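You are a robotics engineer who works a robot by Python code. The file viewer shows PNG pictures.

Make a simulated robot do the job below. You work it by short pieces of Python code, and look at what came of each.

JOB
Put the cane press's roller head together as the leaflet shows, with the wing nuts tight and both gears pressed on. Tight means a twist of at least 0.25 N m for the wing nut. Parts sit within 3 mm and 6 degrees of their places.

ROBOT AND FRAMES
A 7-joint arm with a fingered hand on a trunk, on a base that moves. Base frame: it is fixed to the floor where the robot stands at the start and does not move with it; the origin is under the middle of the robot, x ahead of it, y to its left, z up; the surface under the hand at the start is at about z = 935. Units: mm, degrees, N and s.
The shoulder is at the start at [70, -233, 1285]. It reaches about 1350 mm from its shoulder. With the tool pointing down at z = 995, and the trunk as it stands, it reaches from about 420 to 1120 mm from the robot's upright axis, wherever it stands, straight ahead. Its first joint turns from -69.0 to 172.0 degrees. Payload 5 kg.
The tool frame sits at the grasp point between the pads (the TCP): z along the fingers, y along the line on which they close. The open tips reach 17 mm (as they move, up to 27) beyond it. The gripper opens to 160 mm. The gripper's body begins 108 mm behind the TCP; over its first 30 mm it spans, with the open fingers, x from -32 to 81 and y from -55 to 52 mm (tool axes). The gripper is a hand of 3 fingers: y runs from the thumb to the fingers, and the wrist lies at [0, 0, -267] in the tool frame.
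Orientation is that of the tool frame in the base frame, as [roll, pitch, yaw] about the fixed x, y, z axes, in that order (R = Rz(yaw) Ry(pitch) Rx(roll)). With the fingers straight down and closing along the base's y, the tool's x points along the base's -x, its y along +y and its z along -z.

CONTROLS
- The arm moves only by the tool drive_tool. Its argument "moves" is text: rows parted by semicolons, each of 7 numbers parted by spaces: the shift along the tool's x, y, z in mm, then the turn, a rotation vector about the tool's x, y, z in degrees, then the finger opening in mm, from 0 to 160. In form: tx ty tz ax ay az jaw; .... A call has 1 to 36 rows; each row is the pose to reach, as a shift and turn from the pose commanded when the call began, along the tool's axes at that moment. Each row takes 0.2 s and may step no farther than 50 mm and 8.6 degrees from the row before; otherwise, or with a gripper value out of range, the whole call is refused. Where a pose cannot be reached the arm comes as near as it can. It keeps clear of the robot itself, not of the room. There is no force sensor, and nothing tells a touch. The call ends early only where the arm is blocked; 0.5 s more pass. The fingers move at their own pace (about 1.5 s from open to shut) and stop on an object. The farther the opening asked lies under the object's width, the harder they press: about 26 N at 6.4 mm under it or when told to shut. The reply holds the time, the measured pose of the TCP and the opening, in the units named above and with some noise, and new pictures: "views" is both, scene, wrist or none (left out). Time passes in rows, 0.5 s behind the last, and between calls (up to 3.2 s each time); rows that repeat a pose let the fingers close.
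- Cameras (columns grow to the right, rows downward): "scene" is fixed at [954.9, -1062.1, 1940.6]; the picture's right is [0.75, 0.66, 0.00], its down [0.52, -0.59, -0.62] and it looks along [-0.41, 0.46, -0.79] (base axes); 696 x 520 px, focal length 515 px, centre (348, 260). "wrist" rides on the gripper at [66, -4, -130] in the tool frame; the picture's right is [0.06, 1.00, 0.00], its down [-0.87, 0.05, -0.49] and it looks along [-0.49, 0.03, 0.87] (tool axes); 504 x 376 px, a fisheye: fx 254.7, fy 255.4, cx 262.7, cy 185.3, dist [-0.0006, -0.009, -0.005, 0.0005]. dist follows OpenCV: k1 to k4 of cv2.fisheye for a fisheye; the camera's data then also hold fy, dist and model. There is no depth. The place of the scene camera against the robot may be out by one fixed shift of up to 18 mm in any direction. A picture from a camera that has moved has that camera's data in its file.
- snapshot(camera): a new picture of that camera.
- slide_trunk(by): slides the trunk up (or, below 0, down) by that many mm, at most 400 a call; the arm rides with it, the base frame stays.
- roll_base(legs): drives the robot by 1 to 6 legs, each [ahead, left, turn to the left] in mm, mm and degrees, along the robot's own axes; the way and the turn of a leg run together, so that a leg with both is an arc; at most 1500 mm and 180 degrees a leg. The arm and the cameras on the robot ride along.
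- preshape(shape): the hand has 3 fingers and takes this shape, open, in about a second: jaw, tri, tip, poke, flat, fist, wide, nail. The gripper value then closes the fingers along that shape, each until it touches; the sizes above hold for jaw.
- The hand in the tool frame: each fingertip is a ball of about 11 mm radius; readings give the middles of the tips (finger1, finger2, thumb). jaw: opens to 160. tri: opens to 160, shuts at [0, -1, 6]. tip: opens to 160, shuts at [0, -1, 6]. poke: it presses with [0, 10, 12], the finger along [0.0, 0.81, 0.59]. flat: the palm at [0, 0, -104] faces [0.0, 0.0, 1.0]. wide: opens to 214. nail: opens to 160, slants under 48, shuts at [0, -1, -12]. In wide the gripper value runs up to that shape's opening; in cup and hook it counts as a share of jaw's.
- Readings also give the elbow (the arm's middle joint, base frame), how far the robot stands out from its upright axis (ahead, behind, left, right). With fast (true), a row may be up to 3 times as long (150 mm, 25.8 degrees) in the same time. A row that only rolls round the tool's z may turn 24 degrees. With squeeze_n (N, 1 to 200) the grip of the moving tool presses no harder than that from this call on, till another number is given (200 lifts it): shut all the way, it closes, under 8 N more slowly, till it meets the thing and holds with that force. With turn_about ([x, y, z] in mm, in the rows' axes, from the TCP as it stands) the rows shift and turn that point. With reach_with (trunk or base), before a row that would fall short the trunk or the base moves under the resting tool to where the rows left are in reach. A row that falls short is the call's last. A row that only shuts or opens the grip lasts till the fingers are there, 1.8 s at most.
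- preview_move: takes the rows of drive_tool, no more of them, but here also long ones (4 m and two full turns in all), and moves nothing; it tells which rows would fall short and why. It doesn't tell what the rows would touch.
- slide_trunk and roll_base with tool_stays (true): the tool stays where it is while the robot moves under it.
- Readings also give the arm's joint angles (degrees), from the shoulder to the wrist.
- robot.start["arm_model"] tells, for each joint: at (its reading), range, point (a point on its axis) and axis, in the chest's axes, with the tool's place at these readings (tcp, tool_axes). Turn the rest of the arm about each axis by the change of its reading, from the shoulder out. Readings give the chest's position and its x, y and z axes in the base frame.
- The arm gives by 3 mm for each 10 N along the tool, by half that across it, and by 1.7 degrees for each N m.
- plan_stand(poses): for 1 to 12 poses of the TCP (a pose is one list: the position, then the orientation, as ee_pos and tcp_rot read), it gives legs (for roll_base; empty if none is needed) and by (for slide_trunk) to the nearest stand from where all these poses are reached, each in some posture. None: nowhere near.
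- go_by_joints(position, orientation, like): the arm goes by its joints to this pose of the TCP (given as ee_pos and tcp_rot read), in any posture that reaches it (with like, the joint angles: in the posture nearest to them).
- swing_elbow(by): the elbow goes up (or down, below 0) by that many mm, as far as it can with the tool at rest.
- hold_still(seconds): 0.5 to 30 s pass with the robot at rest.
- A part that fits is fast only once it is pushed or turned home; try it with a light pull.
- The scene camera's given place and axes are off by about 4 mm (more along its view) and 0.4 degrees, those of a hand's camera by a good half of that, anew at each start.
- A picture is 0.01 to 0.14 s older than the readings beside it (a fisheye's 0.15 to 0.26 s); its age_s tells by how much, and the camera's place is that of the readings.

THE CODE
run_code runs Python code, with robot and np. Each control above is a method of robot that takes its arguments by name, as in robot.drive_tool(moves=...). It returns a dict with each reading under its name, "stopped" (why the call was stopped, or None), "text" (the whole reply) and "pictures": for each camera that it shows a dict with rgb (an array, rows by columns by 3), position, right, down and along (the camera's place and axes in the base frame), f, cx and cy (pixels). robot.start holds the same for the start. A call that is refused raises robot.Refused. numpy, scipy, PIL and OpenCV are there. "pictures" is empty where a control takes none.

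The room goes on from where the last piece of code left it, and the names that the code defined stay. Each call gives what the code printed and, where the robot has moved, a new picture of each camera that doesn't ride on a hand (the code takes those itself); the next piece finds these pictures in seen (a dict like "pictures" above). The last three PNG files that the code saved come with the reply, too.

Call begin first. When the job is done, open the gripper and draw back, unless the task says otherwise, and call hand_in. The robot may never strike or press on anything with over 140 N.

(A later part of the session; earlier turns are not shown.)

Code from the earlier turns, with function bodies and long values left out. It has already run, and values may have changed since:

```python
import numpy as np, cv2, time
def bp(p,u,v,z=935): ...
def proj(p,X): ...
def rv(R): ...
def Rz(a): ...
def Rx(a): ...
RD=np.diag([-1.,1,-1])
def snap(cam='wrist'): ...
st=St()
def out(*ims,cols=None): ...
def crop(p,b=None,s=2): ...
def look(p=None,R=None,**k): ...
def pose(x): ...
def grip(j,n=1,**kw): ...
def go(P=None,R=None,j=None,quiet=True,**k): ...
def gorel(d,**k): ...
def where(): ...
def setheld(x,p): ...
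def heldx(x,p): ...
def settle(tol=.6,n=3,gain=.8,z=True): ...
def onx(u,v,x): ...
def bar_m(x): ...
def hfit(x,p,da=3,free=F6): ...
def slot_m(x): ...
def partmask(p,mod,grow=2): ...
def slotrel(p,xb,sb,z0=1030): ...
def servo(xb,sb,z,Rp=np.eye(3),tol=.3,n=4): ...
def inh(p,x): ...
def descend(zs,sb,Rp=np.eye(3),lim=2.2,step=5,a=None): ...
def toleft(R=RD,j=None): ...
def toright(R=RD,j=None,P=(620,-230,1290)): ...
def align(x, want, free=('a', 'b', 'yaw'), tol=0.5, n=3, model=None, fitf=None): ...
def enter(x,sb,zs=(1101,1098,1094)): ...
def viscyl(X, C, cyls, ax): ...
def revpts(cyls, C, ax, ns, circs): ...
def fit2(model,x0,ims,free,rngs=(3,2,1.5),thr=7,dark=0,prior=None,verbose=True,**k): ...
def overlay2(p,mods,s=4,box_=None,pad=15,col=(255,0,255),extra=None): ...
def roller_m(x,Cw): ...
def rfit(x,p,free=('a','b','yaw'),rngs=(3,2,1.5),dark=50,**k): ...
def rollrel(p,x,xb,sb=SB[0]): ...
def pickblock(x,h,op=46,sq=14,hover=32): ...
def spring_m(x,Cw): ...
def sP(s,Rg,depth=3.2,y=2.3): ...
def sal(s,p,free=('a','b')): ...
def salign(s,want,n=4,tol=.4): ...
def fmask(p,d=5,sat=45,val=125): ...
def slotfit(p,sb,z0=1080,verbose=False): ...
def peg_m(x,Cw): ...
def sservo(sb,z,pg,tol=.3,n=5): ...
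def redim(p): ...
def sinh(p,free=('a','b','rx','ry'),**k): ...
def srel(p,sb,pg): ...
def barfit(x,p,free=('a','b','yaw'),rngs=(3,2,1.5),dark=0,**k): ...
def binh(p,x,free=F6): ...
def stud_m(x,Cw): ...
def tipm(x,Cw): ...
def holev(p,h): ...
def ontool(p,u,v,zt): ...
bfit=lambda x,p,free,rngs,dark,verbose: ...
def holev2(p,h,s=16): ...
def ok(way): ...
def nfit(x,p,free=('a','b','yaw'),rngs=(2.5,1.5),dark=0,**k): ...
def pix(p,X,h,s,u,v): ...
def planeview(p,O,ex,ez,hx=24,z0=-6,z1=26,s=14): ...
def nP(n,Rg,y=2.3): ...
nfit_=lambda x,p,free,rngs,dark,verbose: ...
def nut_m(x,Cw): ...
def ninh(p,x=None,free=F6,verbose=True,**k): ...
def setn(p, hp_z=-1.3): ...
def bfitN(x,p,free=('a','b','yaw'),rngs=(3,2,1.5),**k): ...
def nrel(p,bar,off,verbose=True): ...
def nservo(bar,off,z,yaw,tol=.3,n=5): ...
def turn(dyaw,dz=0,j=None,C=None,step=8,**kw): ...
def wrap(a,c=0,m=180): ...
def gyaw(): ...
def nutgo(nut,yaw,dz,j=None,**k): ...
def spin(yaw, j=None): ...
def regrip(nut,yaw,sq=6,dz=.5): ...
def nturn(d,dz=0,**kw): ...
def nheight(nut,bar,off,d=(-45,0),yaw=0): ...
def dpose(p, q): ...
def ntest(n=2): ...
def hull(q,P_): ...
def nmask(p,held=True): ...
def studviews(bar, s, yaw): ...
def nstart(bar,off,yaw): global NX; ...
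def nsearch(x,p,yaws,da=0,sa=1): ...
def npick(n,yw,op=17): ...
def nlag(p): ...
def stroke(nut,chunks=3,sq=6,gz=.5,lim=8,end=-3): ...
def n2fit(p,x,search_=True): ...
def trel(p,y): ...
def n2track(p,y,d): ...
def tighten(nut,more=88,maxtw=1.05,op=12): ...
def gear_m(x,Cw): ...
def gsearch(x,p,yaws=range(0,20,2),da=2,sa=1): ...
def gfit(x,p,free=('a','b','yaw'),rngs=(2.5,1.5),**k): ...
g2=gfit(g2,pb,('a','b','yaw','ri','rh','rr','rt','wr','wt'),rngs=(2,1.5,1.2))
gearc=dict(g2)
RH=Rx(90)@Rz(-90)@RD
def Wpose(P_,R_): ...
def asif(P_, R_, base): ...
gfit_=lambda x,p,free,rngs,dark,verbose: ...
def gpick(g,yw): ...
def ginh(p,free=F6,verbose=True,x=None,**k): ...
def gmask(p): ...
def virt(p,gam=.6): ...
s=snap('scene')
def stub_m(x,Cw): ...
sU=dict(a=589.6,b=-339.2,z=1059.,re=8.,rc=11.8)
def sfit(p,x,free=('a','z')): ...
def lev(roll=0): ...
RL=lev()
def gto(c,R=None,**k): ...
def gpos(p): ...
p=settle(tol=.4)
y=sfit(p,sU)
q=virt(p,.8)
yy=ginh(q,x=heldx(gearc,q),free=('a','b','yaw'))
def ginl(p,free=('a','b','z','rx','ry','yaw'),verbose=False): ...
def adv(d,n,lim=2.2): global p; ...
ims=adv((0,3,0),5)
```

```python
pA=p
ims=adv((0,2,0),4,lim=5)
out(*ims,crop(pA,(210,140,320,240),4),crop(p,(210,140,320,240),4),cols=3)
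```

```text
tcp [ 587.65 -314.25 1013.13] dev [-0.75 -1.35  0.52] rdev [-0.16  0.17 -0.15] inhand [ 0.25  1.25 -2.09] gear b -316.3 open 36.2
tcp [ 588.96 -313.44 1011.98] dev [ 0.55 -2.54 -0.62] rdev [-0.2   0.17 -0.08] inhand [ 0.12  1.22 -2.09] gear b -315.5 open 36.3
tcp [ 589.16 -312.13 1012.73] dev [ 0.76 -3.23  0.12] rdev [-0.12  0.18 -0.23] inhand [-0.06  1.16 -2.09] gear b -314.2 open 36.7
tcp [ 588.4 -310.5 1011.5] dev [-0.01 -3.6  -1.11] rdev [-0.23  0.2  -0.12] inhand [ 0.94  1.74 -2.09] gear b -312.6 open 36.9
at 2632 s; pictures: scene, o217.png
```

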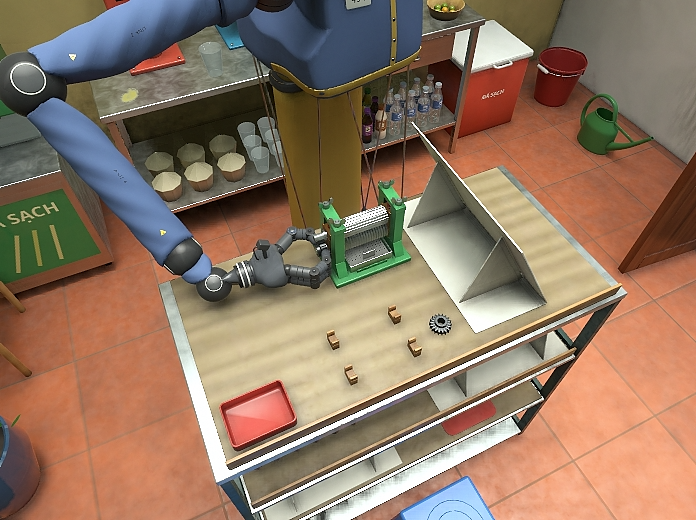

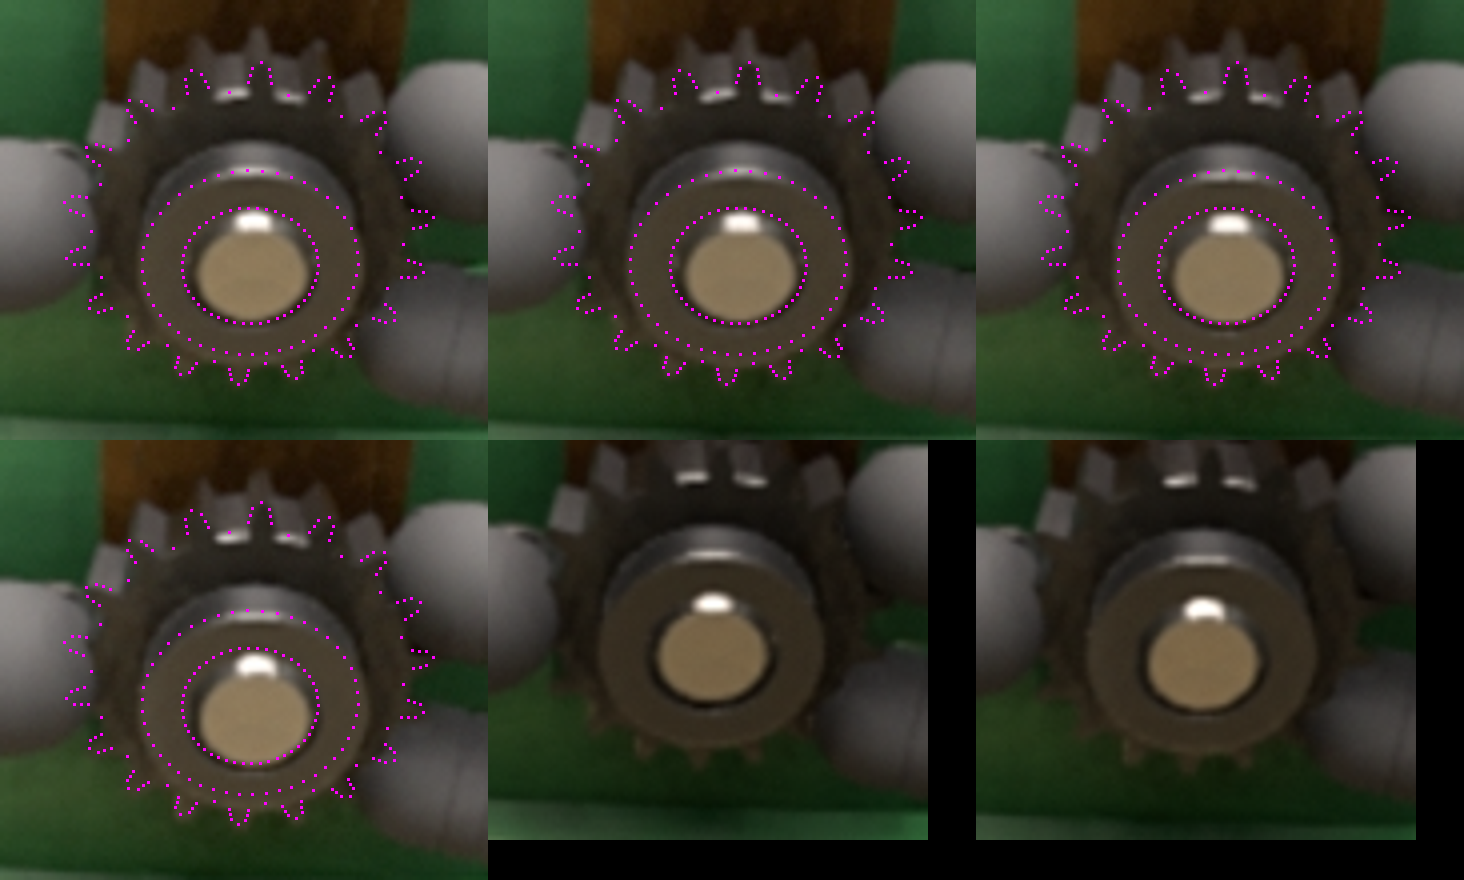

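```python
import cv2
def sgrab(n=3): return np.mean([snap('scene')['rgb'].astype(np.float32) for _ in range(n)],0)
def sshift(A,B,box=(345,180,414,280)):
    x0,y0,x1,y1=box; a=cv2.GaussianBlur(A,(0,0),.8)[y0:y1,x0:x1].mean(2); b=cv2.GaussianBlur(B,(0,0),.8)[y0:y1,x0:x1].mean(2)
    w=np.eye(2,3,dtype=np.float32); cc,w=cv2.findTransformECC(a.astype(np.float32),b.astype(np.float32),w,cv2.MOTION_TRANSLATION,(3,100,1e-6),None,1)
    J=np.array([proj(s,np.array([[589.6+da,-200+db,1030.]]))[0] for da,db in((0,0),(1,0),(0,1))]); J=(J[1:]-J[0]).T
    return np.linalg.solve(J,w[:,2]).round(2)
S0=s['rgb'].astype(np.float32); S1=sgrab(); print('frame shift a,b',sshift(S0,S1))
gorel((0,-3.5,0),step=2); p=where(); S2=sgrab(); print('frame shift a,b',sshift(S0,S2))
print(ginl(p)[:2])
out(crop(p,(210,140,320,240),5),crop({'rgb':S2.astype(np.uint8)},(280,170,430,300),5))
```

```text
frame shift a,b [-0.    0.05]
at [ 588.5  -311.56 1011.92] dev [ 0.1  -1.17 -0.69] rdev [-0.17  0.24 -0.04] open 36.7 q [55, 87, -105, 105, 19, 62, 148]
frame shift a,b [0.01 0.08]
(array([ 3.61,  0.91, -7.21]), array([ 2.16, -1.21]))
at 2633 s; pictures: scene, o218.png
```

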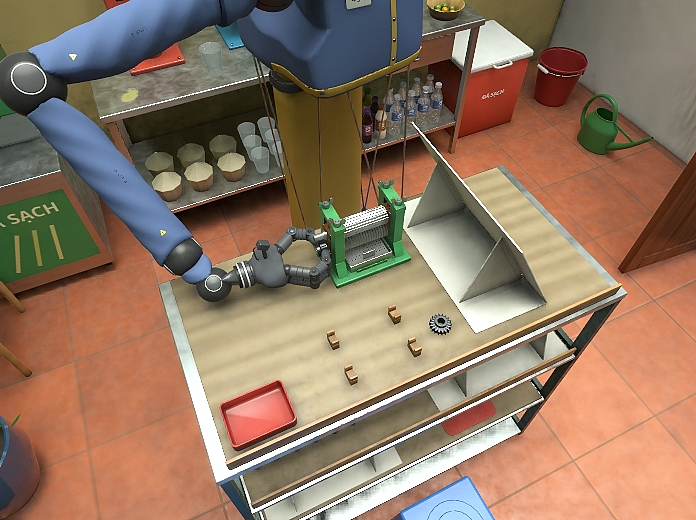

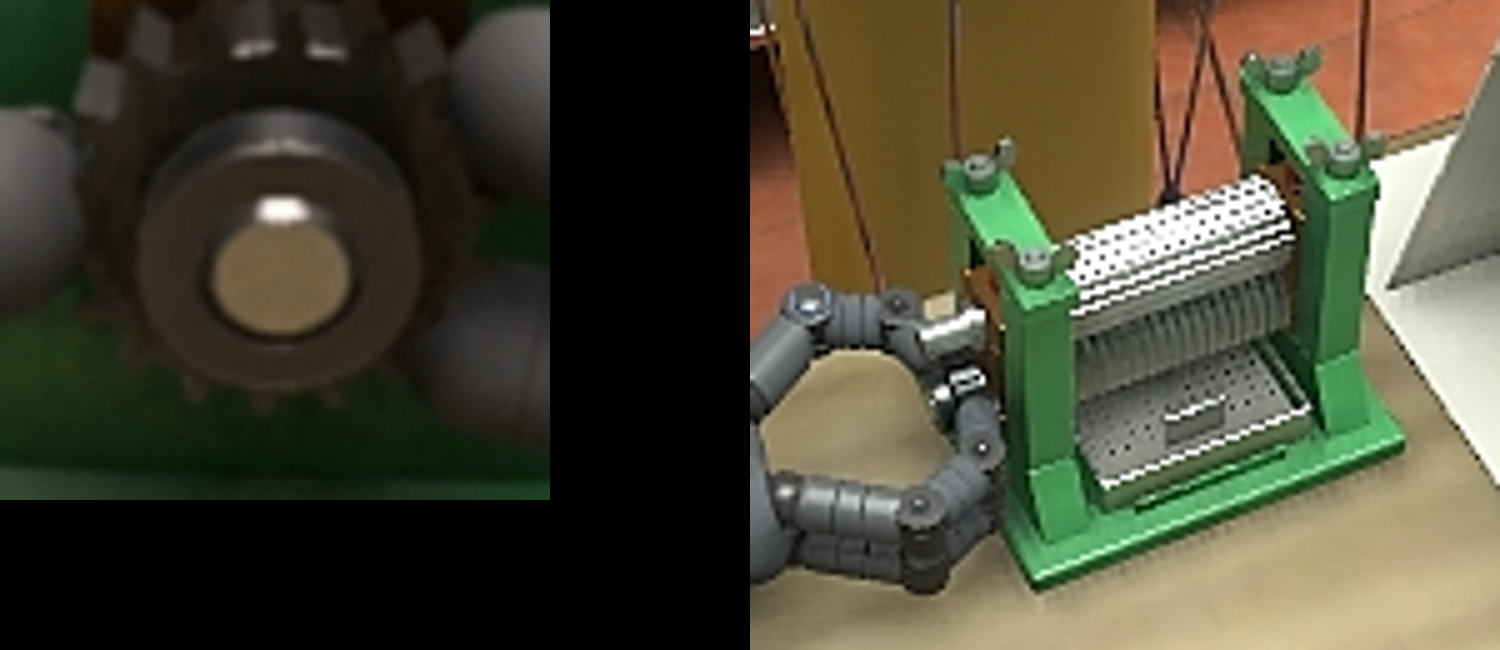

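```python
ims=[crop(p,(210,130,320,240),4)]
for i in range(3):
    gorel((0,-2.5,0),step=2); p=where(); ims.append(crop(p,(210,130,320,240),4))
out(*ims)
```

```text
at [ 588.12 -312.23 1013.48] dev [-0.28  0.67  0.87] rdev [-0.12  0.19  0.01] open 36.0 q [55, 87, -105, 105, 19, 62, 148]
at [ 588.7  -312.75 1012.49] dev [ 0.29  2.65 -0.12] rdev [-0.15  0.19  0.04] open 35.3 q [55, 87, -105, 105, 19, 63, 148]
at [ 588.76 -314.25 1012.83] dev [0.35 3.65 0.22] rdev [-0.07  0.21  0.04] open 35.2 q [55, 87, -105, 105, 19, 63, 148]
at 2637 s; pictures: scene, o219.png
```

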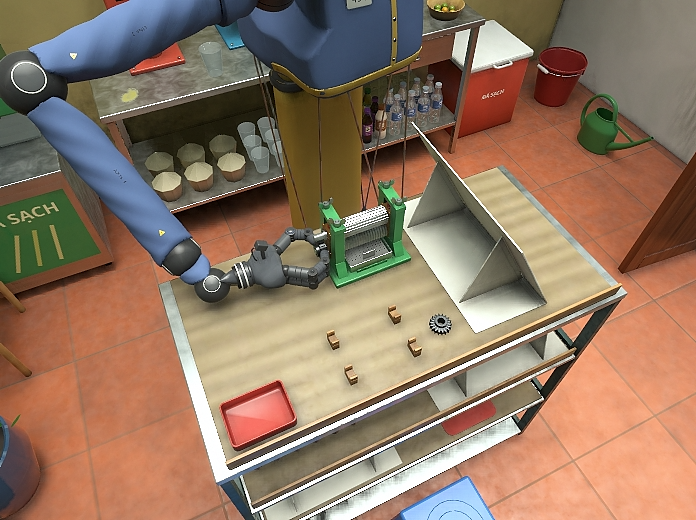

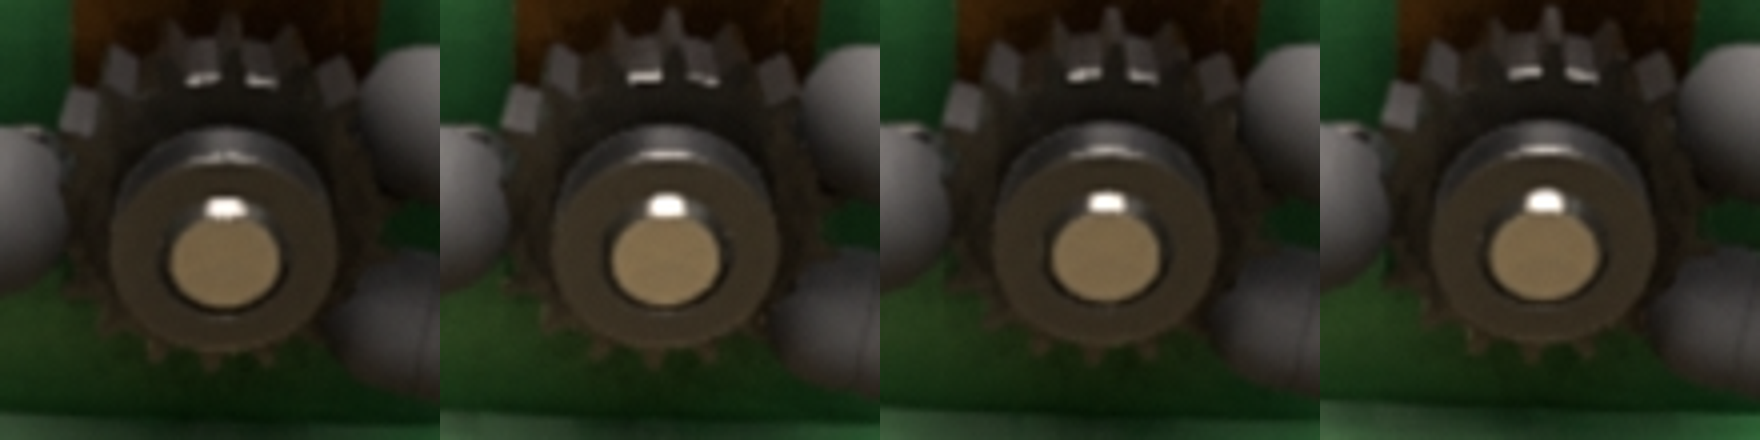

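```python
gorel((0,3.5,0),step=2); grip(0,squeeze_n=30); p=where(); ims=[crop(p,(210,130,320,240),4)]
for i in range(3):
    gorel((0,3,0),step=2); p=where(); ims.append(crop(p,(210,130,320,240),4)); sh=sshift(S0,sgrab(2)); print('  frame',sh)
    if np.abs(sh).max()>.5: break
gorel((0,-3*(i+1)+1.5,0),step=2); p=where(); ims.append(crop(p,(210,130,320,240),4))
out(*ims,cols=3)
```

```text
open 35.2 tips [[15.0, 28.3, -11.7], [-14.8, 27.4, -12.0], [-0.2, -28.9, -14.3]]
at [ 587.93 -314.86 1011.89] dev [-0.47 -0.46 -0.72] rdev [-0.2   0.18  0.13] open 34.2 q [55, 87, -105, 105, 19, 63, 148]
at [ 588.23 -314.43 1011.76] dev [-0.17 -3.03 -0.85] rdev [-0.27  0.22  0.04] open 34.9 q [55, 87, -105, 105, 18, 62, 148]
  frame [-0.02  0.05]
at [ 588.57 -312.28 1012.53] dev [ 0.16 -3.88 -0.07] rdev [-0.24  0.25 -0.04] open 35.1 q [55, 87, -105, 105, 18, 62, 148]
  frame [-0.01  0.13]
at [ 588.84 -311.33 1012.05] dev [ 0.43 -5.93 -0.56] rdev [-0.28  0.22 -0.16] open 35.6 q [55, 87, -104, 105, 18, 62, 148]
  frame [0.01 0.12]
at [ 588.36 -312.37 1012.16] dev [-0.05  0.53 -0.45] rdev [-0.18  0.25  0.11] open 34.4 q [55, 87, -104, 105, 18, 62, 148]
at 2643 s; pictures: scene, o220.png
```

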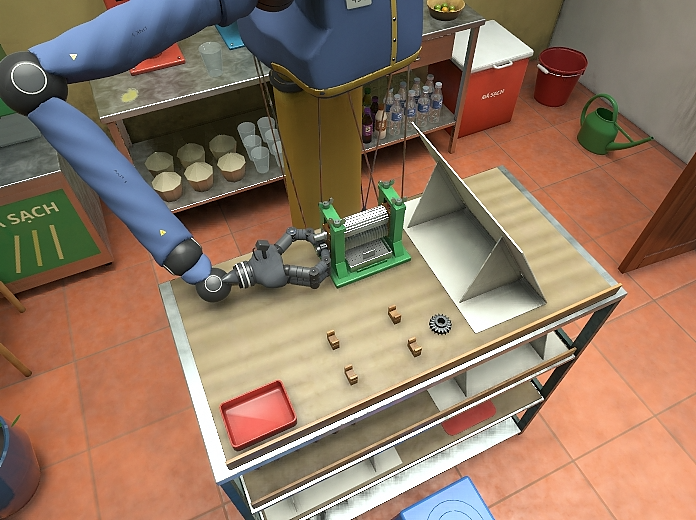

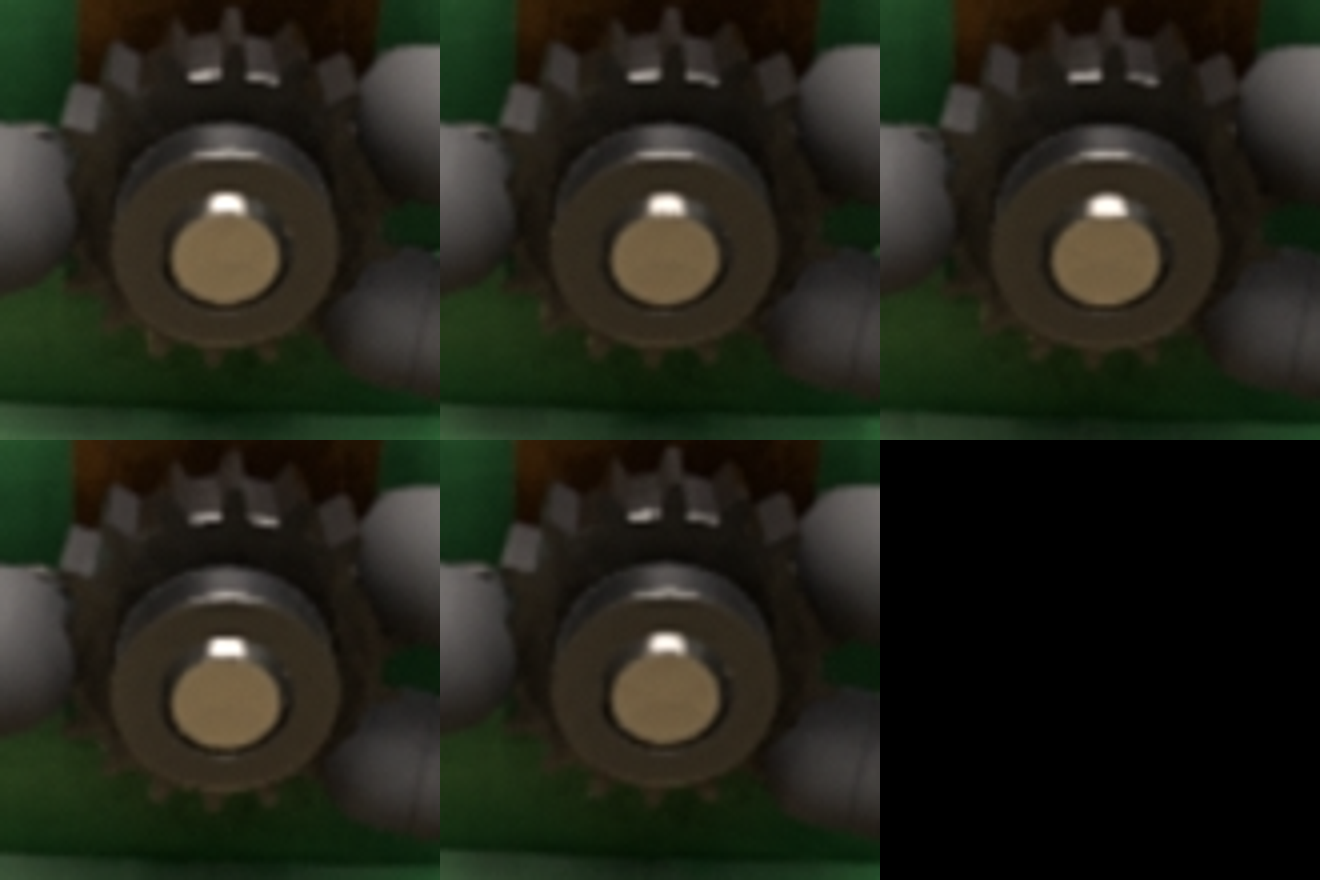

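```python
gorel((0,-1,0)); grip(51,n=2); p=where(); i1=crop(p,(150,100,380,280),3)
if st.open>48:
    gorel((0,-30,0),step=4); p=where(); i2=crop(p,(150,0,380,280),3)
    gorel((0,-20,35),step=10); p=where(); pL1=p
    out(i1,i2,crop(p,(190,60,340,280),4))
```

```text
open 50.6 tips [[15.8, 37.4, -9.5], [-15.2, 35.9, -9.9], [0.0, -37.4, -11.9]]
at [ 587.99 -312.76 1011.69] dev [-0.41  1.14 -0.92] rdev [-0.15  0.24  0.06] open 50.8 q [55, 87, -104, 105, 19, 62, 148]
at [ 588.74 -344.42 1010.87] dev [ 0.33 -0.52 -1.74] rdev [-0.13  0.21 -0.03] open 50.8 q [54, 88, -104, 102, 21, 66, 150]
at [ 587.23 -364.45 1046.74] dev [-1.17 -0.56 -0.87] rdev [-0.11  0.18  0.07] open 50.8 q [54, 91, -102, 104, 19, 68, 151]
at 2650 s; pictures: scene, o221.png
```

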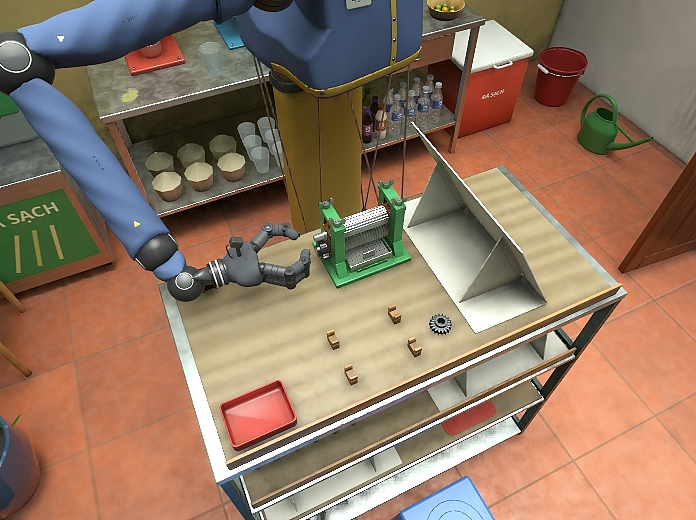

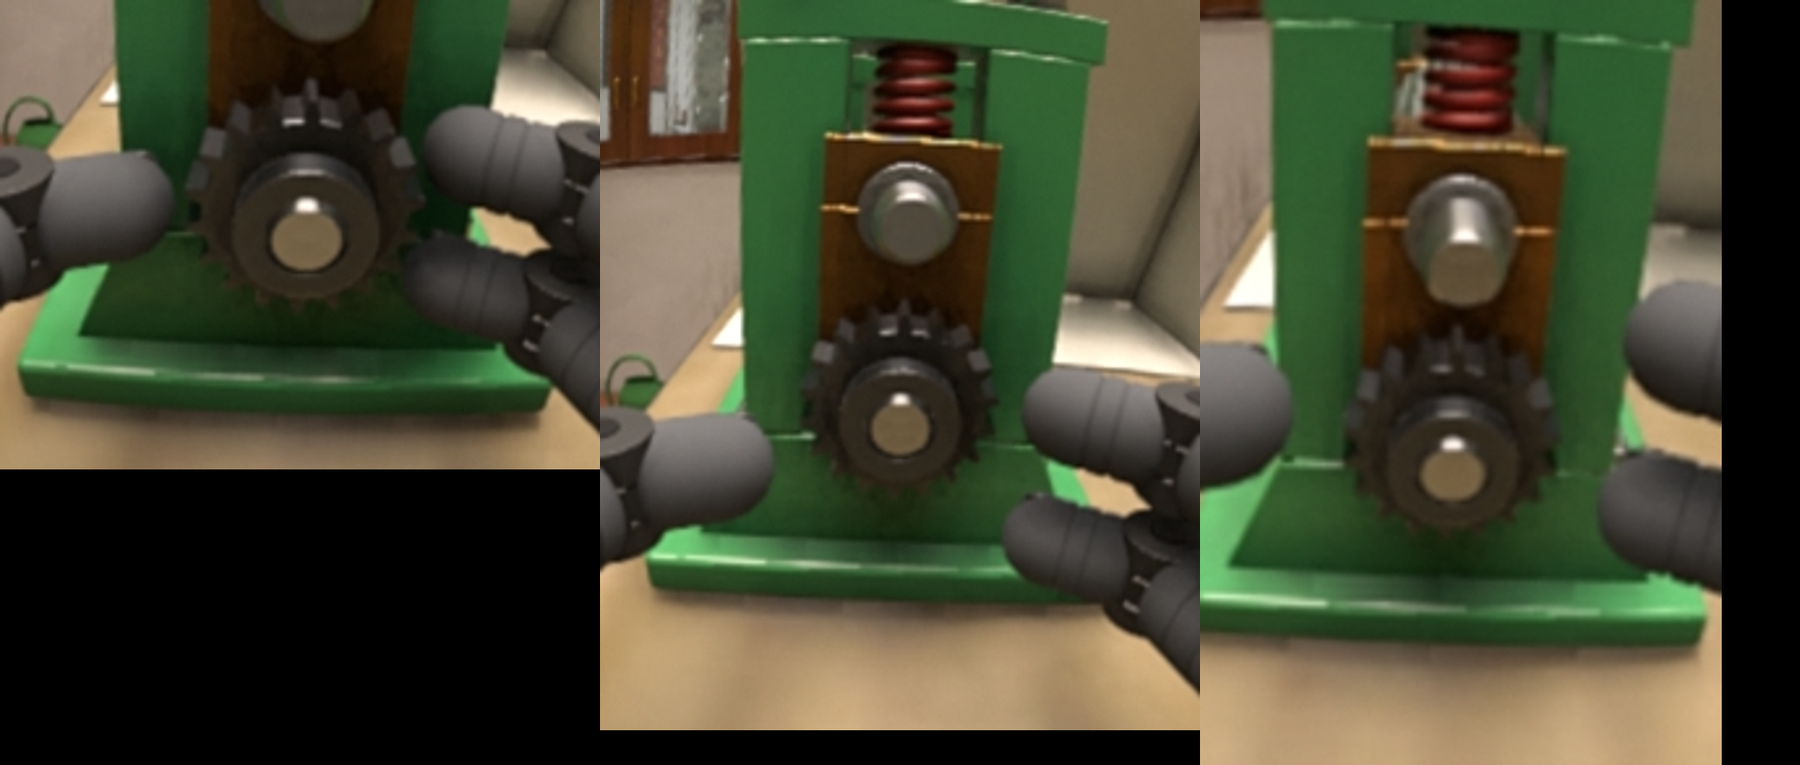

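```python
RV0=Rz(-90)@RD
way=[((589,-450,1110),RH,51),((600,-490,1130),Rx(45)@RV0,51),((640,-470,1130),RV0,51),((680,-384,1130),RV0,51),((680,-384,1045),RV0,51)]
if ok(way):
    for P_,R_,j_ in way[:4]: go(P_,R_,step=25)
    p=where(); 
    go(way[4][0],step=15); p=where()
    c=proj(p,np.array([[589.5,-322,1020.]]))[0]; print(c)
    out(p['rgb'],crop(p,(int(c[0])-60,int(c[1])-45,int(c[0])+60,int(c[1])+55),8))
```

```text
at [ 679.46 -383.41 1127.31] dev [-0.54  0.59 -2.69] rdev [-0.41 -0.06  0.25] open 50.8 q [114, 71, -121, 119, -80, 2, 146]
at [ 678.33 -385.11 1042.34] dev [-1.67 -1.11 -2.66] rdev [-0.46 -0.04  0.28] open 50.8 q [108, 70, -126, 117, -71, -3, 144]
[127.73  61.65]
at 2664 s; pictures: scene, o222.png
```

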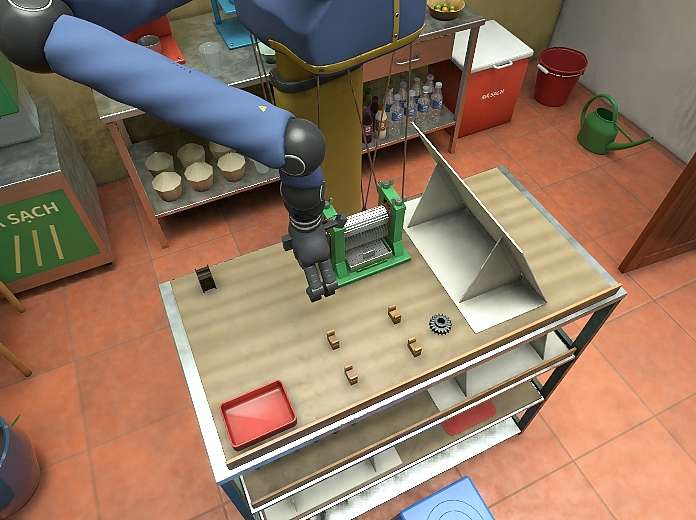

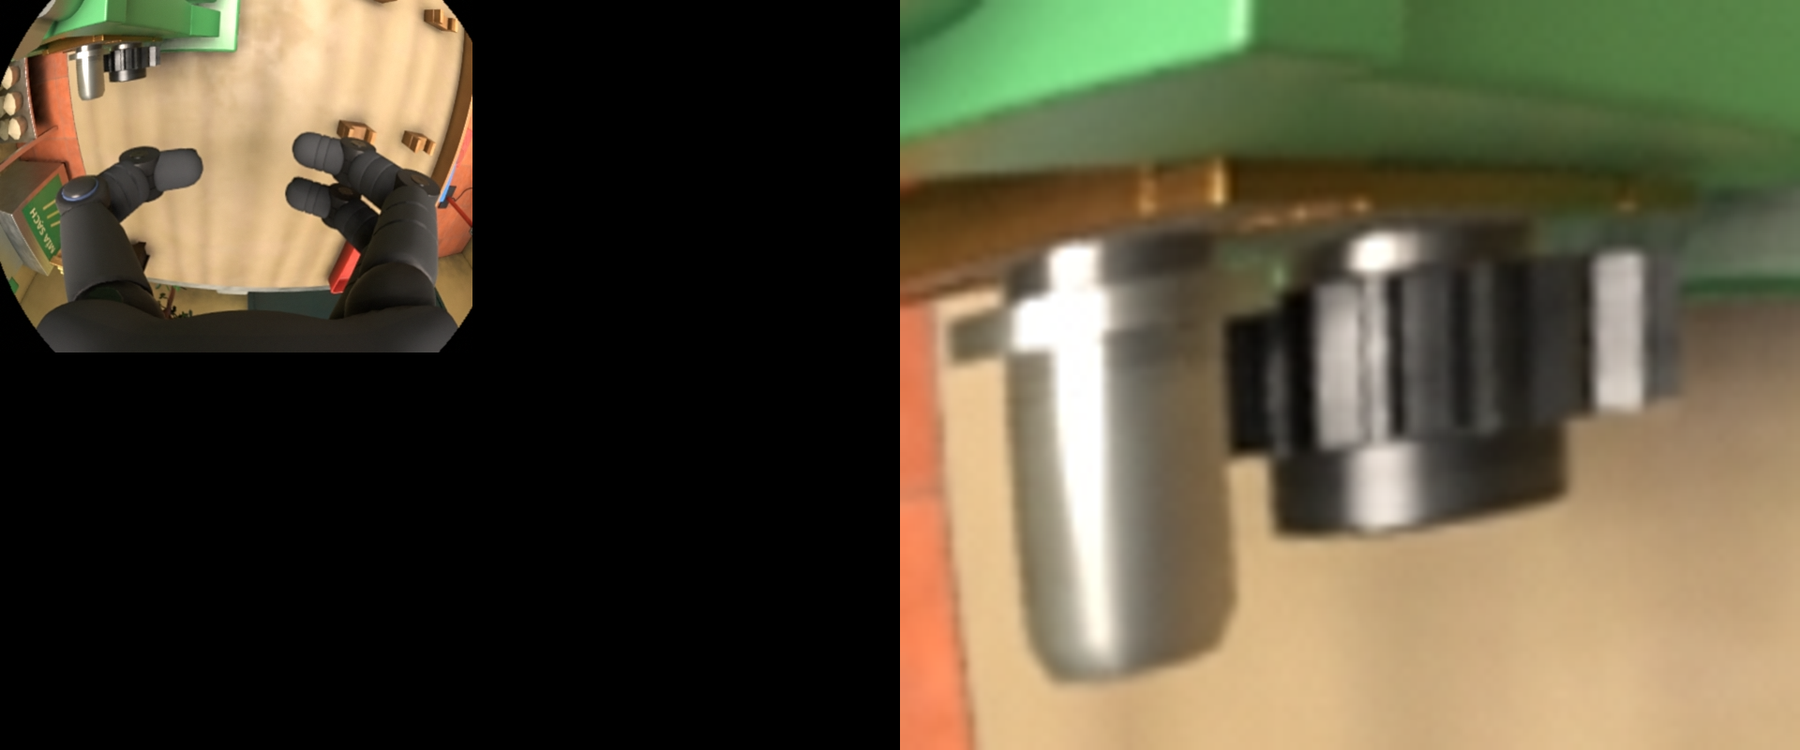

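```python
from PIL import Image, ImageDraw
def axview(p,z,a=589.5,b0=-345,b1=-295,w=28,s=12):
    C=np.array(p['position']); d=np.array([a-C[0],0,z-C[2]]); d/=np.linalg.norm(d); e=np.array([-d[2],0,d[0]])
    U,B=np.meshgrid(np.arange(-w,w,1/s),np.arange(b1,b0,-1/s)); X=np.array([a,0,z])+U[...,None]*e+B[...,None]*np.array([0,1.,0])
    uv=proj(p,X.reshape(-1,3)).reshape(U.shape+(2,)).astype(np.float32)
    im=Image.fromarray(cv2.remap((255*(p['rgb']/255.)**.8).astype(np.uint8),uv[...,0],uv[...,1],cv2.INTER_CUBIC)); D=ImageDraw.Draw(im)
    for b in range(int(b0),int(b1)+1):
        y=(b1-b)*s; D.line([(0,y),(24 if b%5==0 else 10,y)],fill=(255,0,255)); D.line([(w*s-3,y),(w*s+3,y)],fill=(255,0,255))
        if b%5==0: D.text((26,y-5),str(b),fill=(255,0,255))
    return np.array(im)
print(p['position']); pTop1=p
out(axview(p,1059.5),axview(p,1013.3))
```

```text
[ 673.91 -317.62 1172.35]
at 2664 s; pictures: o223.png
```

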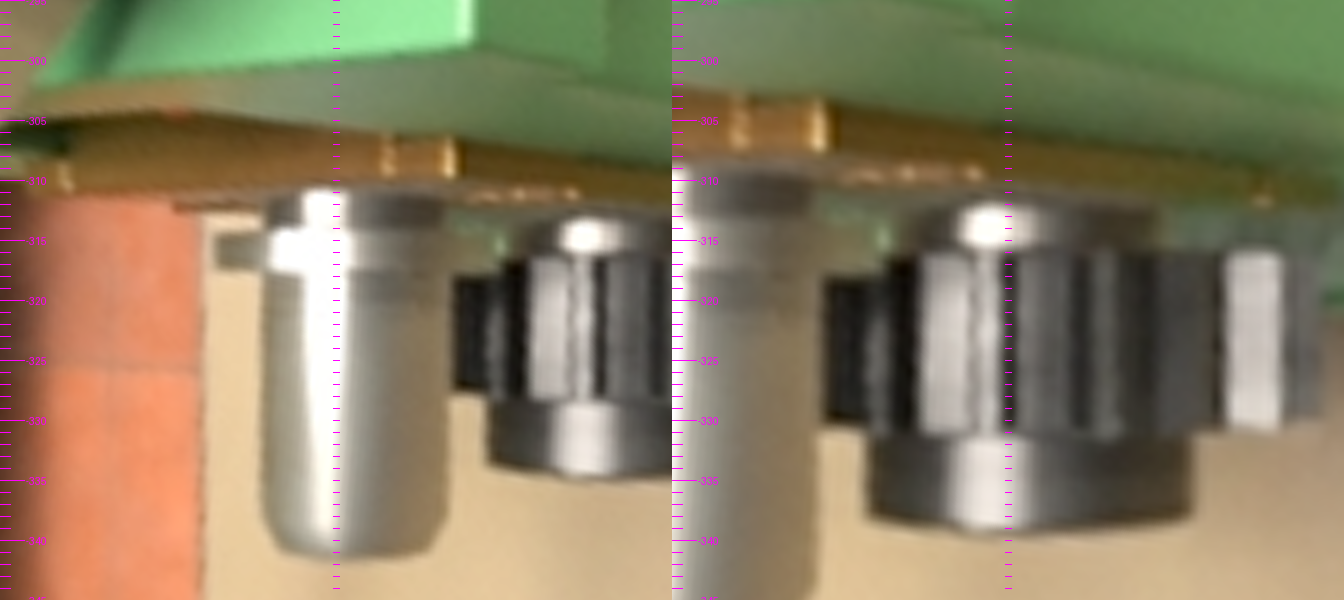

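```python
hR1,hp1=st.hR.copy(),st.hp.copy()
def phase(R):   # angle of the top tooth, + toward +a
    an=[np.degrees(np.arctan2((R@Rz(20*k))[0,0],(R@Rz(20*k))[2,0])) for k in range(18)]; return min(an,key=abs)
print('from hand',phase(RL@hR1))
def gset(p,c,R,free=('a','b','yaw'),gam=.6):
    q=virt(p,gam); tt,tR=p['T']; vt,vR=q['T']; M=vR@tR.T; Rv=M@R; t=vt+M@(np.array(c,float)-tt)
    x=dict(gearc); yaw=np.degrees(np.arctan2(Rv[1,0],Rv[0,0]));w=rv(Rz(-yaw)@Rv); x.update(a=t[0],b=t[1],z=t[2],yaw=yaw+w[2],rx=w[0],ry=w[1])
    y=gfit(x,q,free,rngs=(2,1.5,1.2),verbose=False,thr=4); Ry_,ty=pose(y)
    return tt+M.T@(ty-vt),M.T@Ry_,overlay2(q,[(gear_m,y)],s=7)
c,Rg,im=gset(pL1,(589.5,-317.5,1013.3),RL@hR1); print(c,phase(Rg)); phL=phase(Rg)
print(g2)
out(im)
```

```text
from hand -0.18348097003938058
[ 589.52 -317.48 1014.59] 0.19791567661487844
{'a': 852.1862386574937, 'b': -151.83975176310315, 'z': 943.8, 'yaw': -0.5480039034529284, 'rx': 0, 'ry': 0, 'H': 20, 'Ht': 12.7, 'ri': 8.5, 'rh': 13.5, 'rr': 20.64229475868324, 'rt': 24.406823109070395, 'wr': 1.4375661077907105, 'wt': 0.970141149129413}
at 2664 s; pictures: o224.png
```

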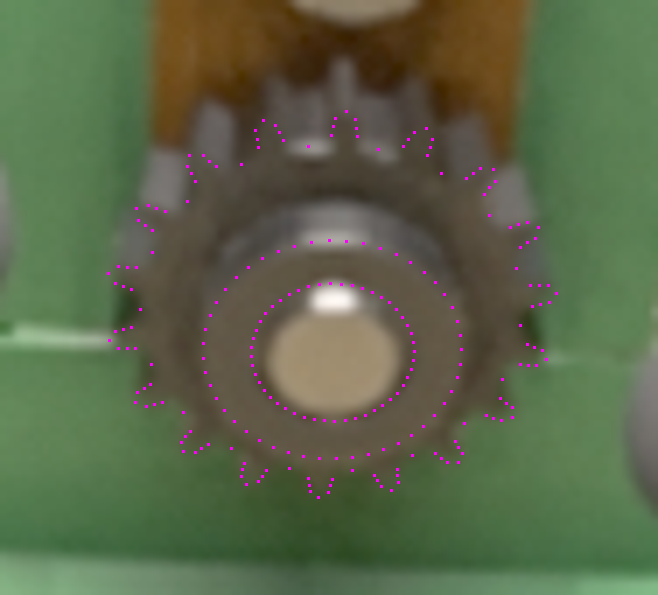

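```python
yw=-40.55; Rg=Rz(yw)@Rx(1.8)@RD
way=[((700,-384,1110),RV0,51),((810,-300,1110),Rz(-60)@RD,51),((850,-165,1080),Rg,51),((852,-152,942),Rg,51)]
if ok(way):
    for P_,R_,j_ in way[:3]: go(P_,R_,step=25)
    p=settle(1,2); y=gfit(gsearch(g2,p,[g2['yaw']],4),p); g2=y
    out(p['rgb'],overlay2(p,[(gear_m,y)],s=6))
```

```text
settled 1 at [ 850.17 -164.15 1079.75] dev [ 0.17  0.85 -0.25] rdev [-0.35  0.19  0.17] off [-3.75 -0.84  0.98] open 50.8
{'a': 852.16, 'b': -152.36, 'yaw': -0.4} n 237 med 0.22
at 2670 s; pictures: scene, o225.png
```

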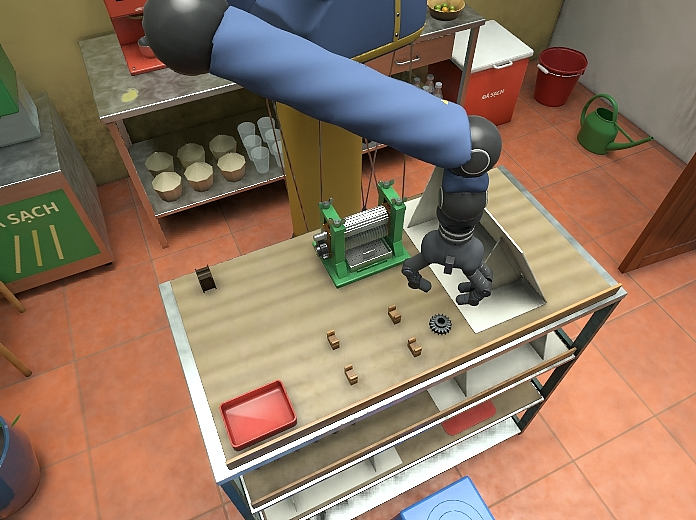

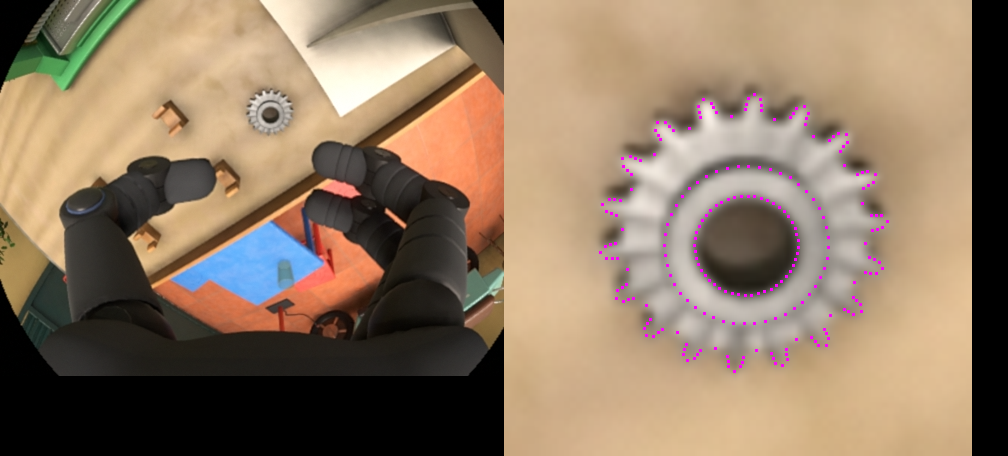

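```python
print([bp(p,u,v,970).round(0) for u,v in((160,108),(172,103),(186,120),(170,135))])
pa,p,y=gpick(g2,g2['yaw']-40)
out(pa['rgb'],p['rgb'],overlay2(p,[(gear_m,y)],s=5))
```

```text
[array([ 776., -232.,  970.]), array([ 781., -219.,  970.]), array([ 803., -220.,  970.]), array([ 804., -244.,  970.])]
settled 1 at [ 850.77 -154.09  978.85] dev [-0.8  -1.04  0.87] rdev [-0.33  0.08 -0.13] off [-4.29 -0.01 -1.51] open 50.8
{'a': 852.06, 'b': -152.72, 'yaw': -0.66} n 243 med 0.25
part in tool [ 0.68  1.23 20.53] dz 0.31
part in tool [ 1.32  0.87 20.36] dz 0.15
part in tool [ 0.42 -0.07 20.16] dz -0.02
at [ 851.31 -152.59  957.49] dev [-0.17  0.82  1.52] rdev [0.12 0.1  0.43] open 50.8 q [97, 39, -124, 93, -59, 3, 103]
    [-0.33 -0.25 13.69]
at [ 850.94 -153.32  950.77] dev [-0.55  0.09  0.79] rdev [0.12 0.05 0.44] open 50.8 q [96, 39, -124, 93, -58, 3, 103]
    [-0.19  0.43  6.98]
at [ 851.43 -152.49  946.54] dev [-0.06  0.91  0.56] rdev [0.16 0.09 0.45] open 50.8 q [96, 39, -124, 92, -58, 3, 103]
    [0.82 0.52 2.76]
at [ 851.65 -152.6   945.19] dev [0.17 0.81 1.72] rdev [-0.03  0.1   0.47] open 50.5 q [96, 39, -124, 92, -58, 3, 103]
at [ 851.77 -152.51  945.22] dev [0.29 0.9  3.24] rdev [-0.2   0.15  0.42] open 50.5 q [96, 39, -124, 92, -58, 3, 103]
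{'a': 851.39, 'b': -151.43, 'yaw': -0.69} n 161 med 0.27
[0.98 0.54 1.43] [[15.7, 36.1, -8.2], [-15.2, 35.9, -9.9], [0.0, -37.4, -11.9]]
at 2684 s; pictures: scene, o226.png
```

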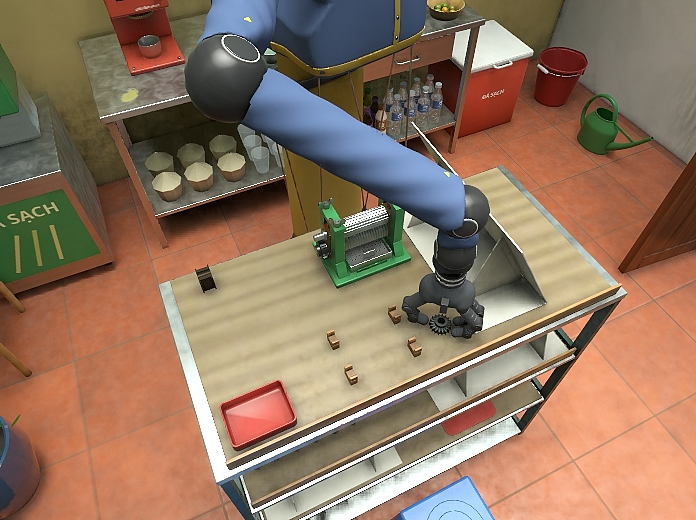

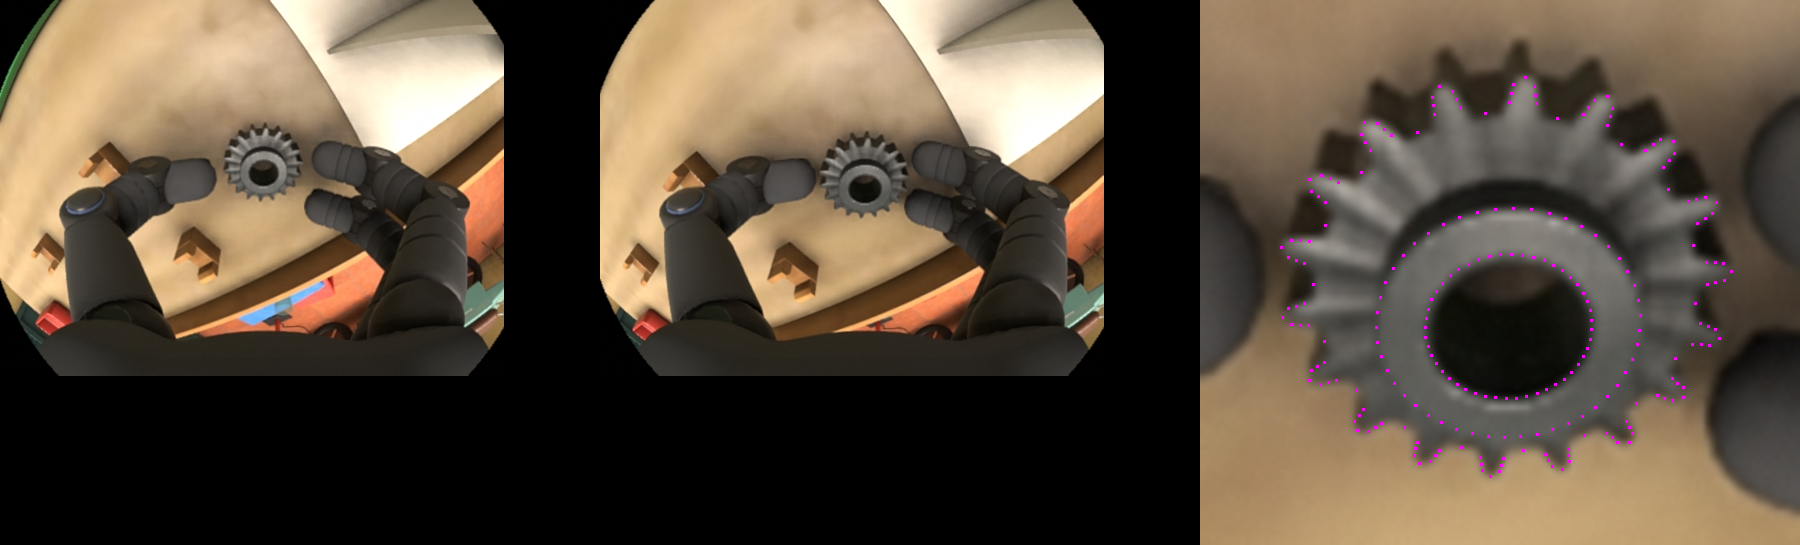

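```python
grip(0,squeeze_n=12); p1=where(); y1=ginh(p1,free=('a','b','yaw'),x=y); y1f=ginh(p1,x=y1)
setheld(y1f,p1)
gorel((0,0,8),step=3); p2=where(); y2=ginh(p2)
gorel((0,0,30),step=8); p3=where(); y3=ginh(p3)
out(overlay2(p1,[(gear_m,y1f)],s=5),overlay2(p2,[(gear_m,y2)],s=5),overlay2(p3,[(gear_m,y3)],s=5))
```

```text
open 35.9 tips [[14.9, 28.3, -12.1], [-15.5, 28.6, -11.6], [0.4, -29.5, -13.6]]
at [ 852.01 -153.66  943.03] dev [ 0.52 -0.25  1.05] rdev [0.04 0.08 0.36] open 35.4 q [96, 39, -124, 92, -58, 3, 103]
   in tool [ 0.26  0.86 -0.75] axis [-0.09 -1.78] open 35.4
   in tool [ 0.63  1.03 -1.24] axis [ 0.4  -1.24] open 35.4
held at [ 0.63  1.03 -1.24] [179.29  -1.09 140.9 ]
at [ 850.31 -153.3   950.48] dev [-1.17  0.11  0.51] rdev [0.19 0.07 0.4 ] open 35.0 q [96, 39, -123, 93, -59, 3, 103]
   in tool [ 0.59  1.2  -0.87] axis [ 0.23 -0.77] open 35.0
at [ 850.31 -153.71  979.75] dev [-1.17 -0.31 -0.22] rdev [0.09 0.   0.41] open 35.0 q [98, 40, -123, 94, -60, 4, 104]
   in tool [ 0.68  1.09 -0.95] axis [ 0.07 -1.07] open 35.0
at 2689 s; pictures: scene, o227.png
```

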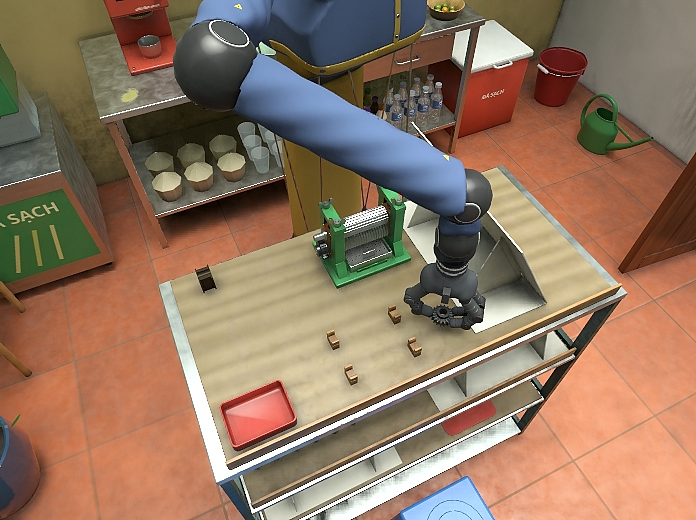

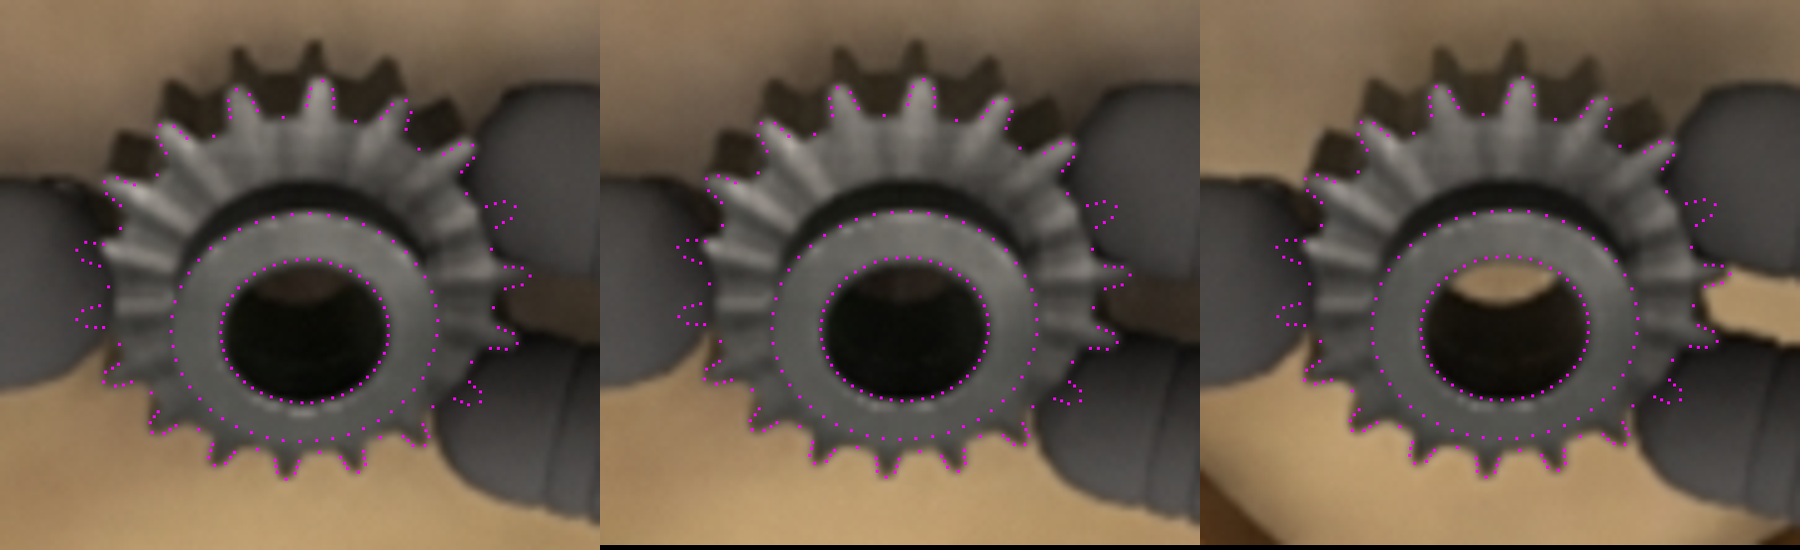

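```python
setheld(y3,p3)
print('phase level',phase(lev(0)@st.hR))
roll=-10-phase(lev(0)@st.hR)-phL*0; RU=lev(roll); print(roll,phase(RU@st.hR), RU[:,1])
way=[((848,-165,1090),st.gR,0),((810,-300,1110),Rz(-60)@RD,0),((700,-450,1130),RV0,0),((640,-480,1130),RV0,0),((600,-490,1130),Rx(45)@RV0,0),((589,-450,1110),RH,0),((589,-400,1065),RU,0),((589,-312,1059),RU,0)]
if ok(way):
    for P_,R_,j_ in way[:3]: go(P_,R_,step=20)
    p=where(); yy=ginh(p)
    for P_,R_,j_ in way[3:6]: go(P_,R_,step=20,astep=5)
    p=where(); hp,ax,q,yy=ginl(p,('a','b','yaw')); print(hp,ax)
    out(p['rgb'],overlay2(q,[(gear_m,heldx(gearc,q))],s=5))
```

```text
held at [ 0.68  1.09 -0.95] [179.21  -0.73 140.92]
phase level 0.9126654260004862
-10.912665426000487 9.999999999988361 [ 0.98 -0.02  0.19]
at [ 699.34 -449.18 1130.28] dev [-0.66  0.82  0.28] rdev [-0.19 -0.12  0.34] open 35.0 q [117, 75, -123, 113, -82, 3, 136]
   in tool [ 1.18  1.09 -1.96] axis [ 0.02 -2.22] open 35.0
at [ 591.8  -451.76 1107.15] dev [ 2.8  -1.76 -2.85] rdev [0.16 0.01 0.38] open 35.1 q [96, 90, -147, 93, 38, 78, 166]
[ 0.31  1.17 -0.95] [ 0.07 -1.07]
at 2710 s; pictures: scene, o228.png
```

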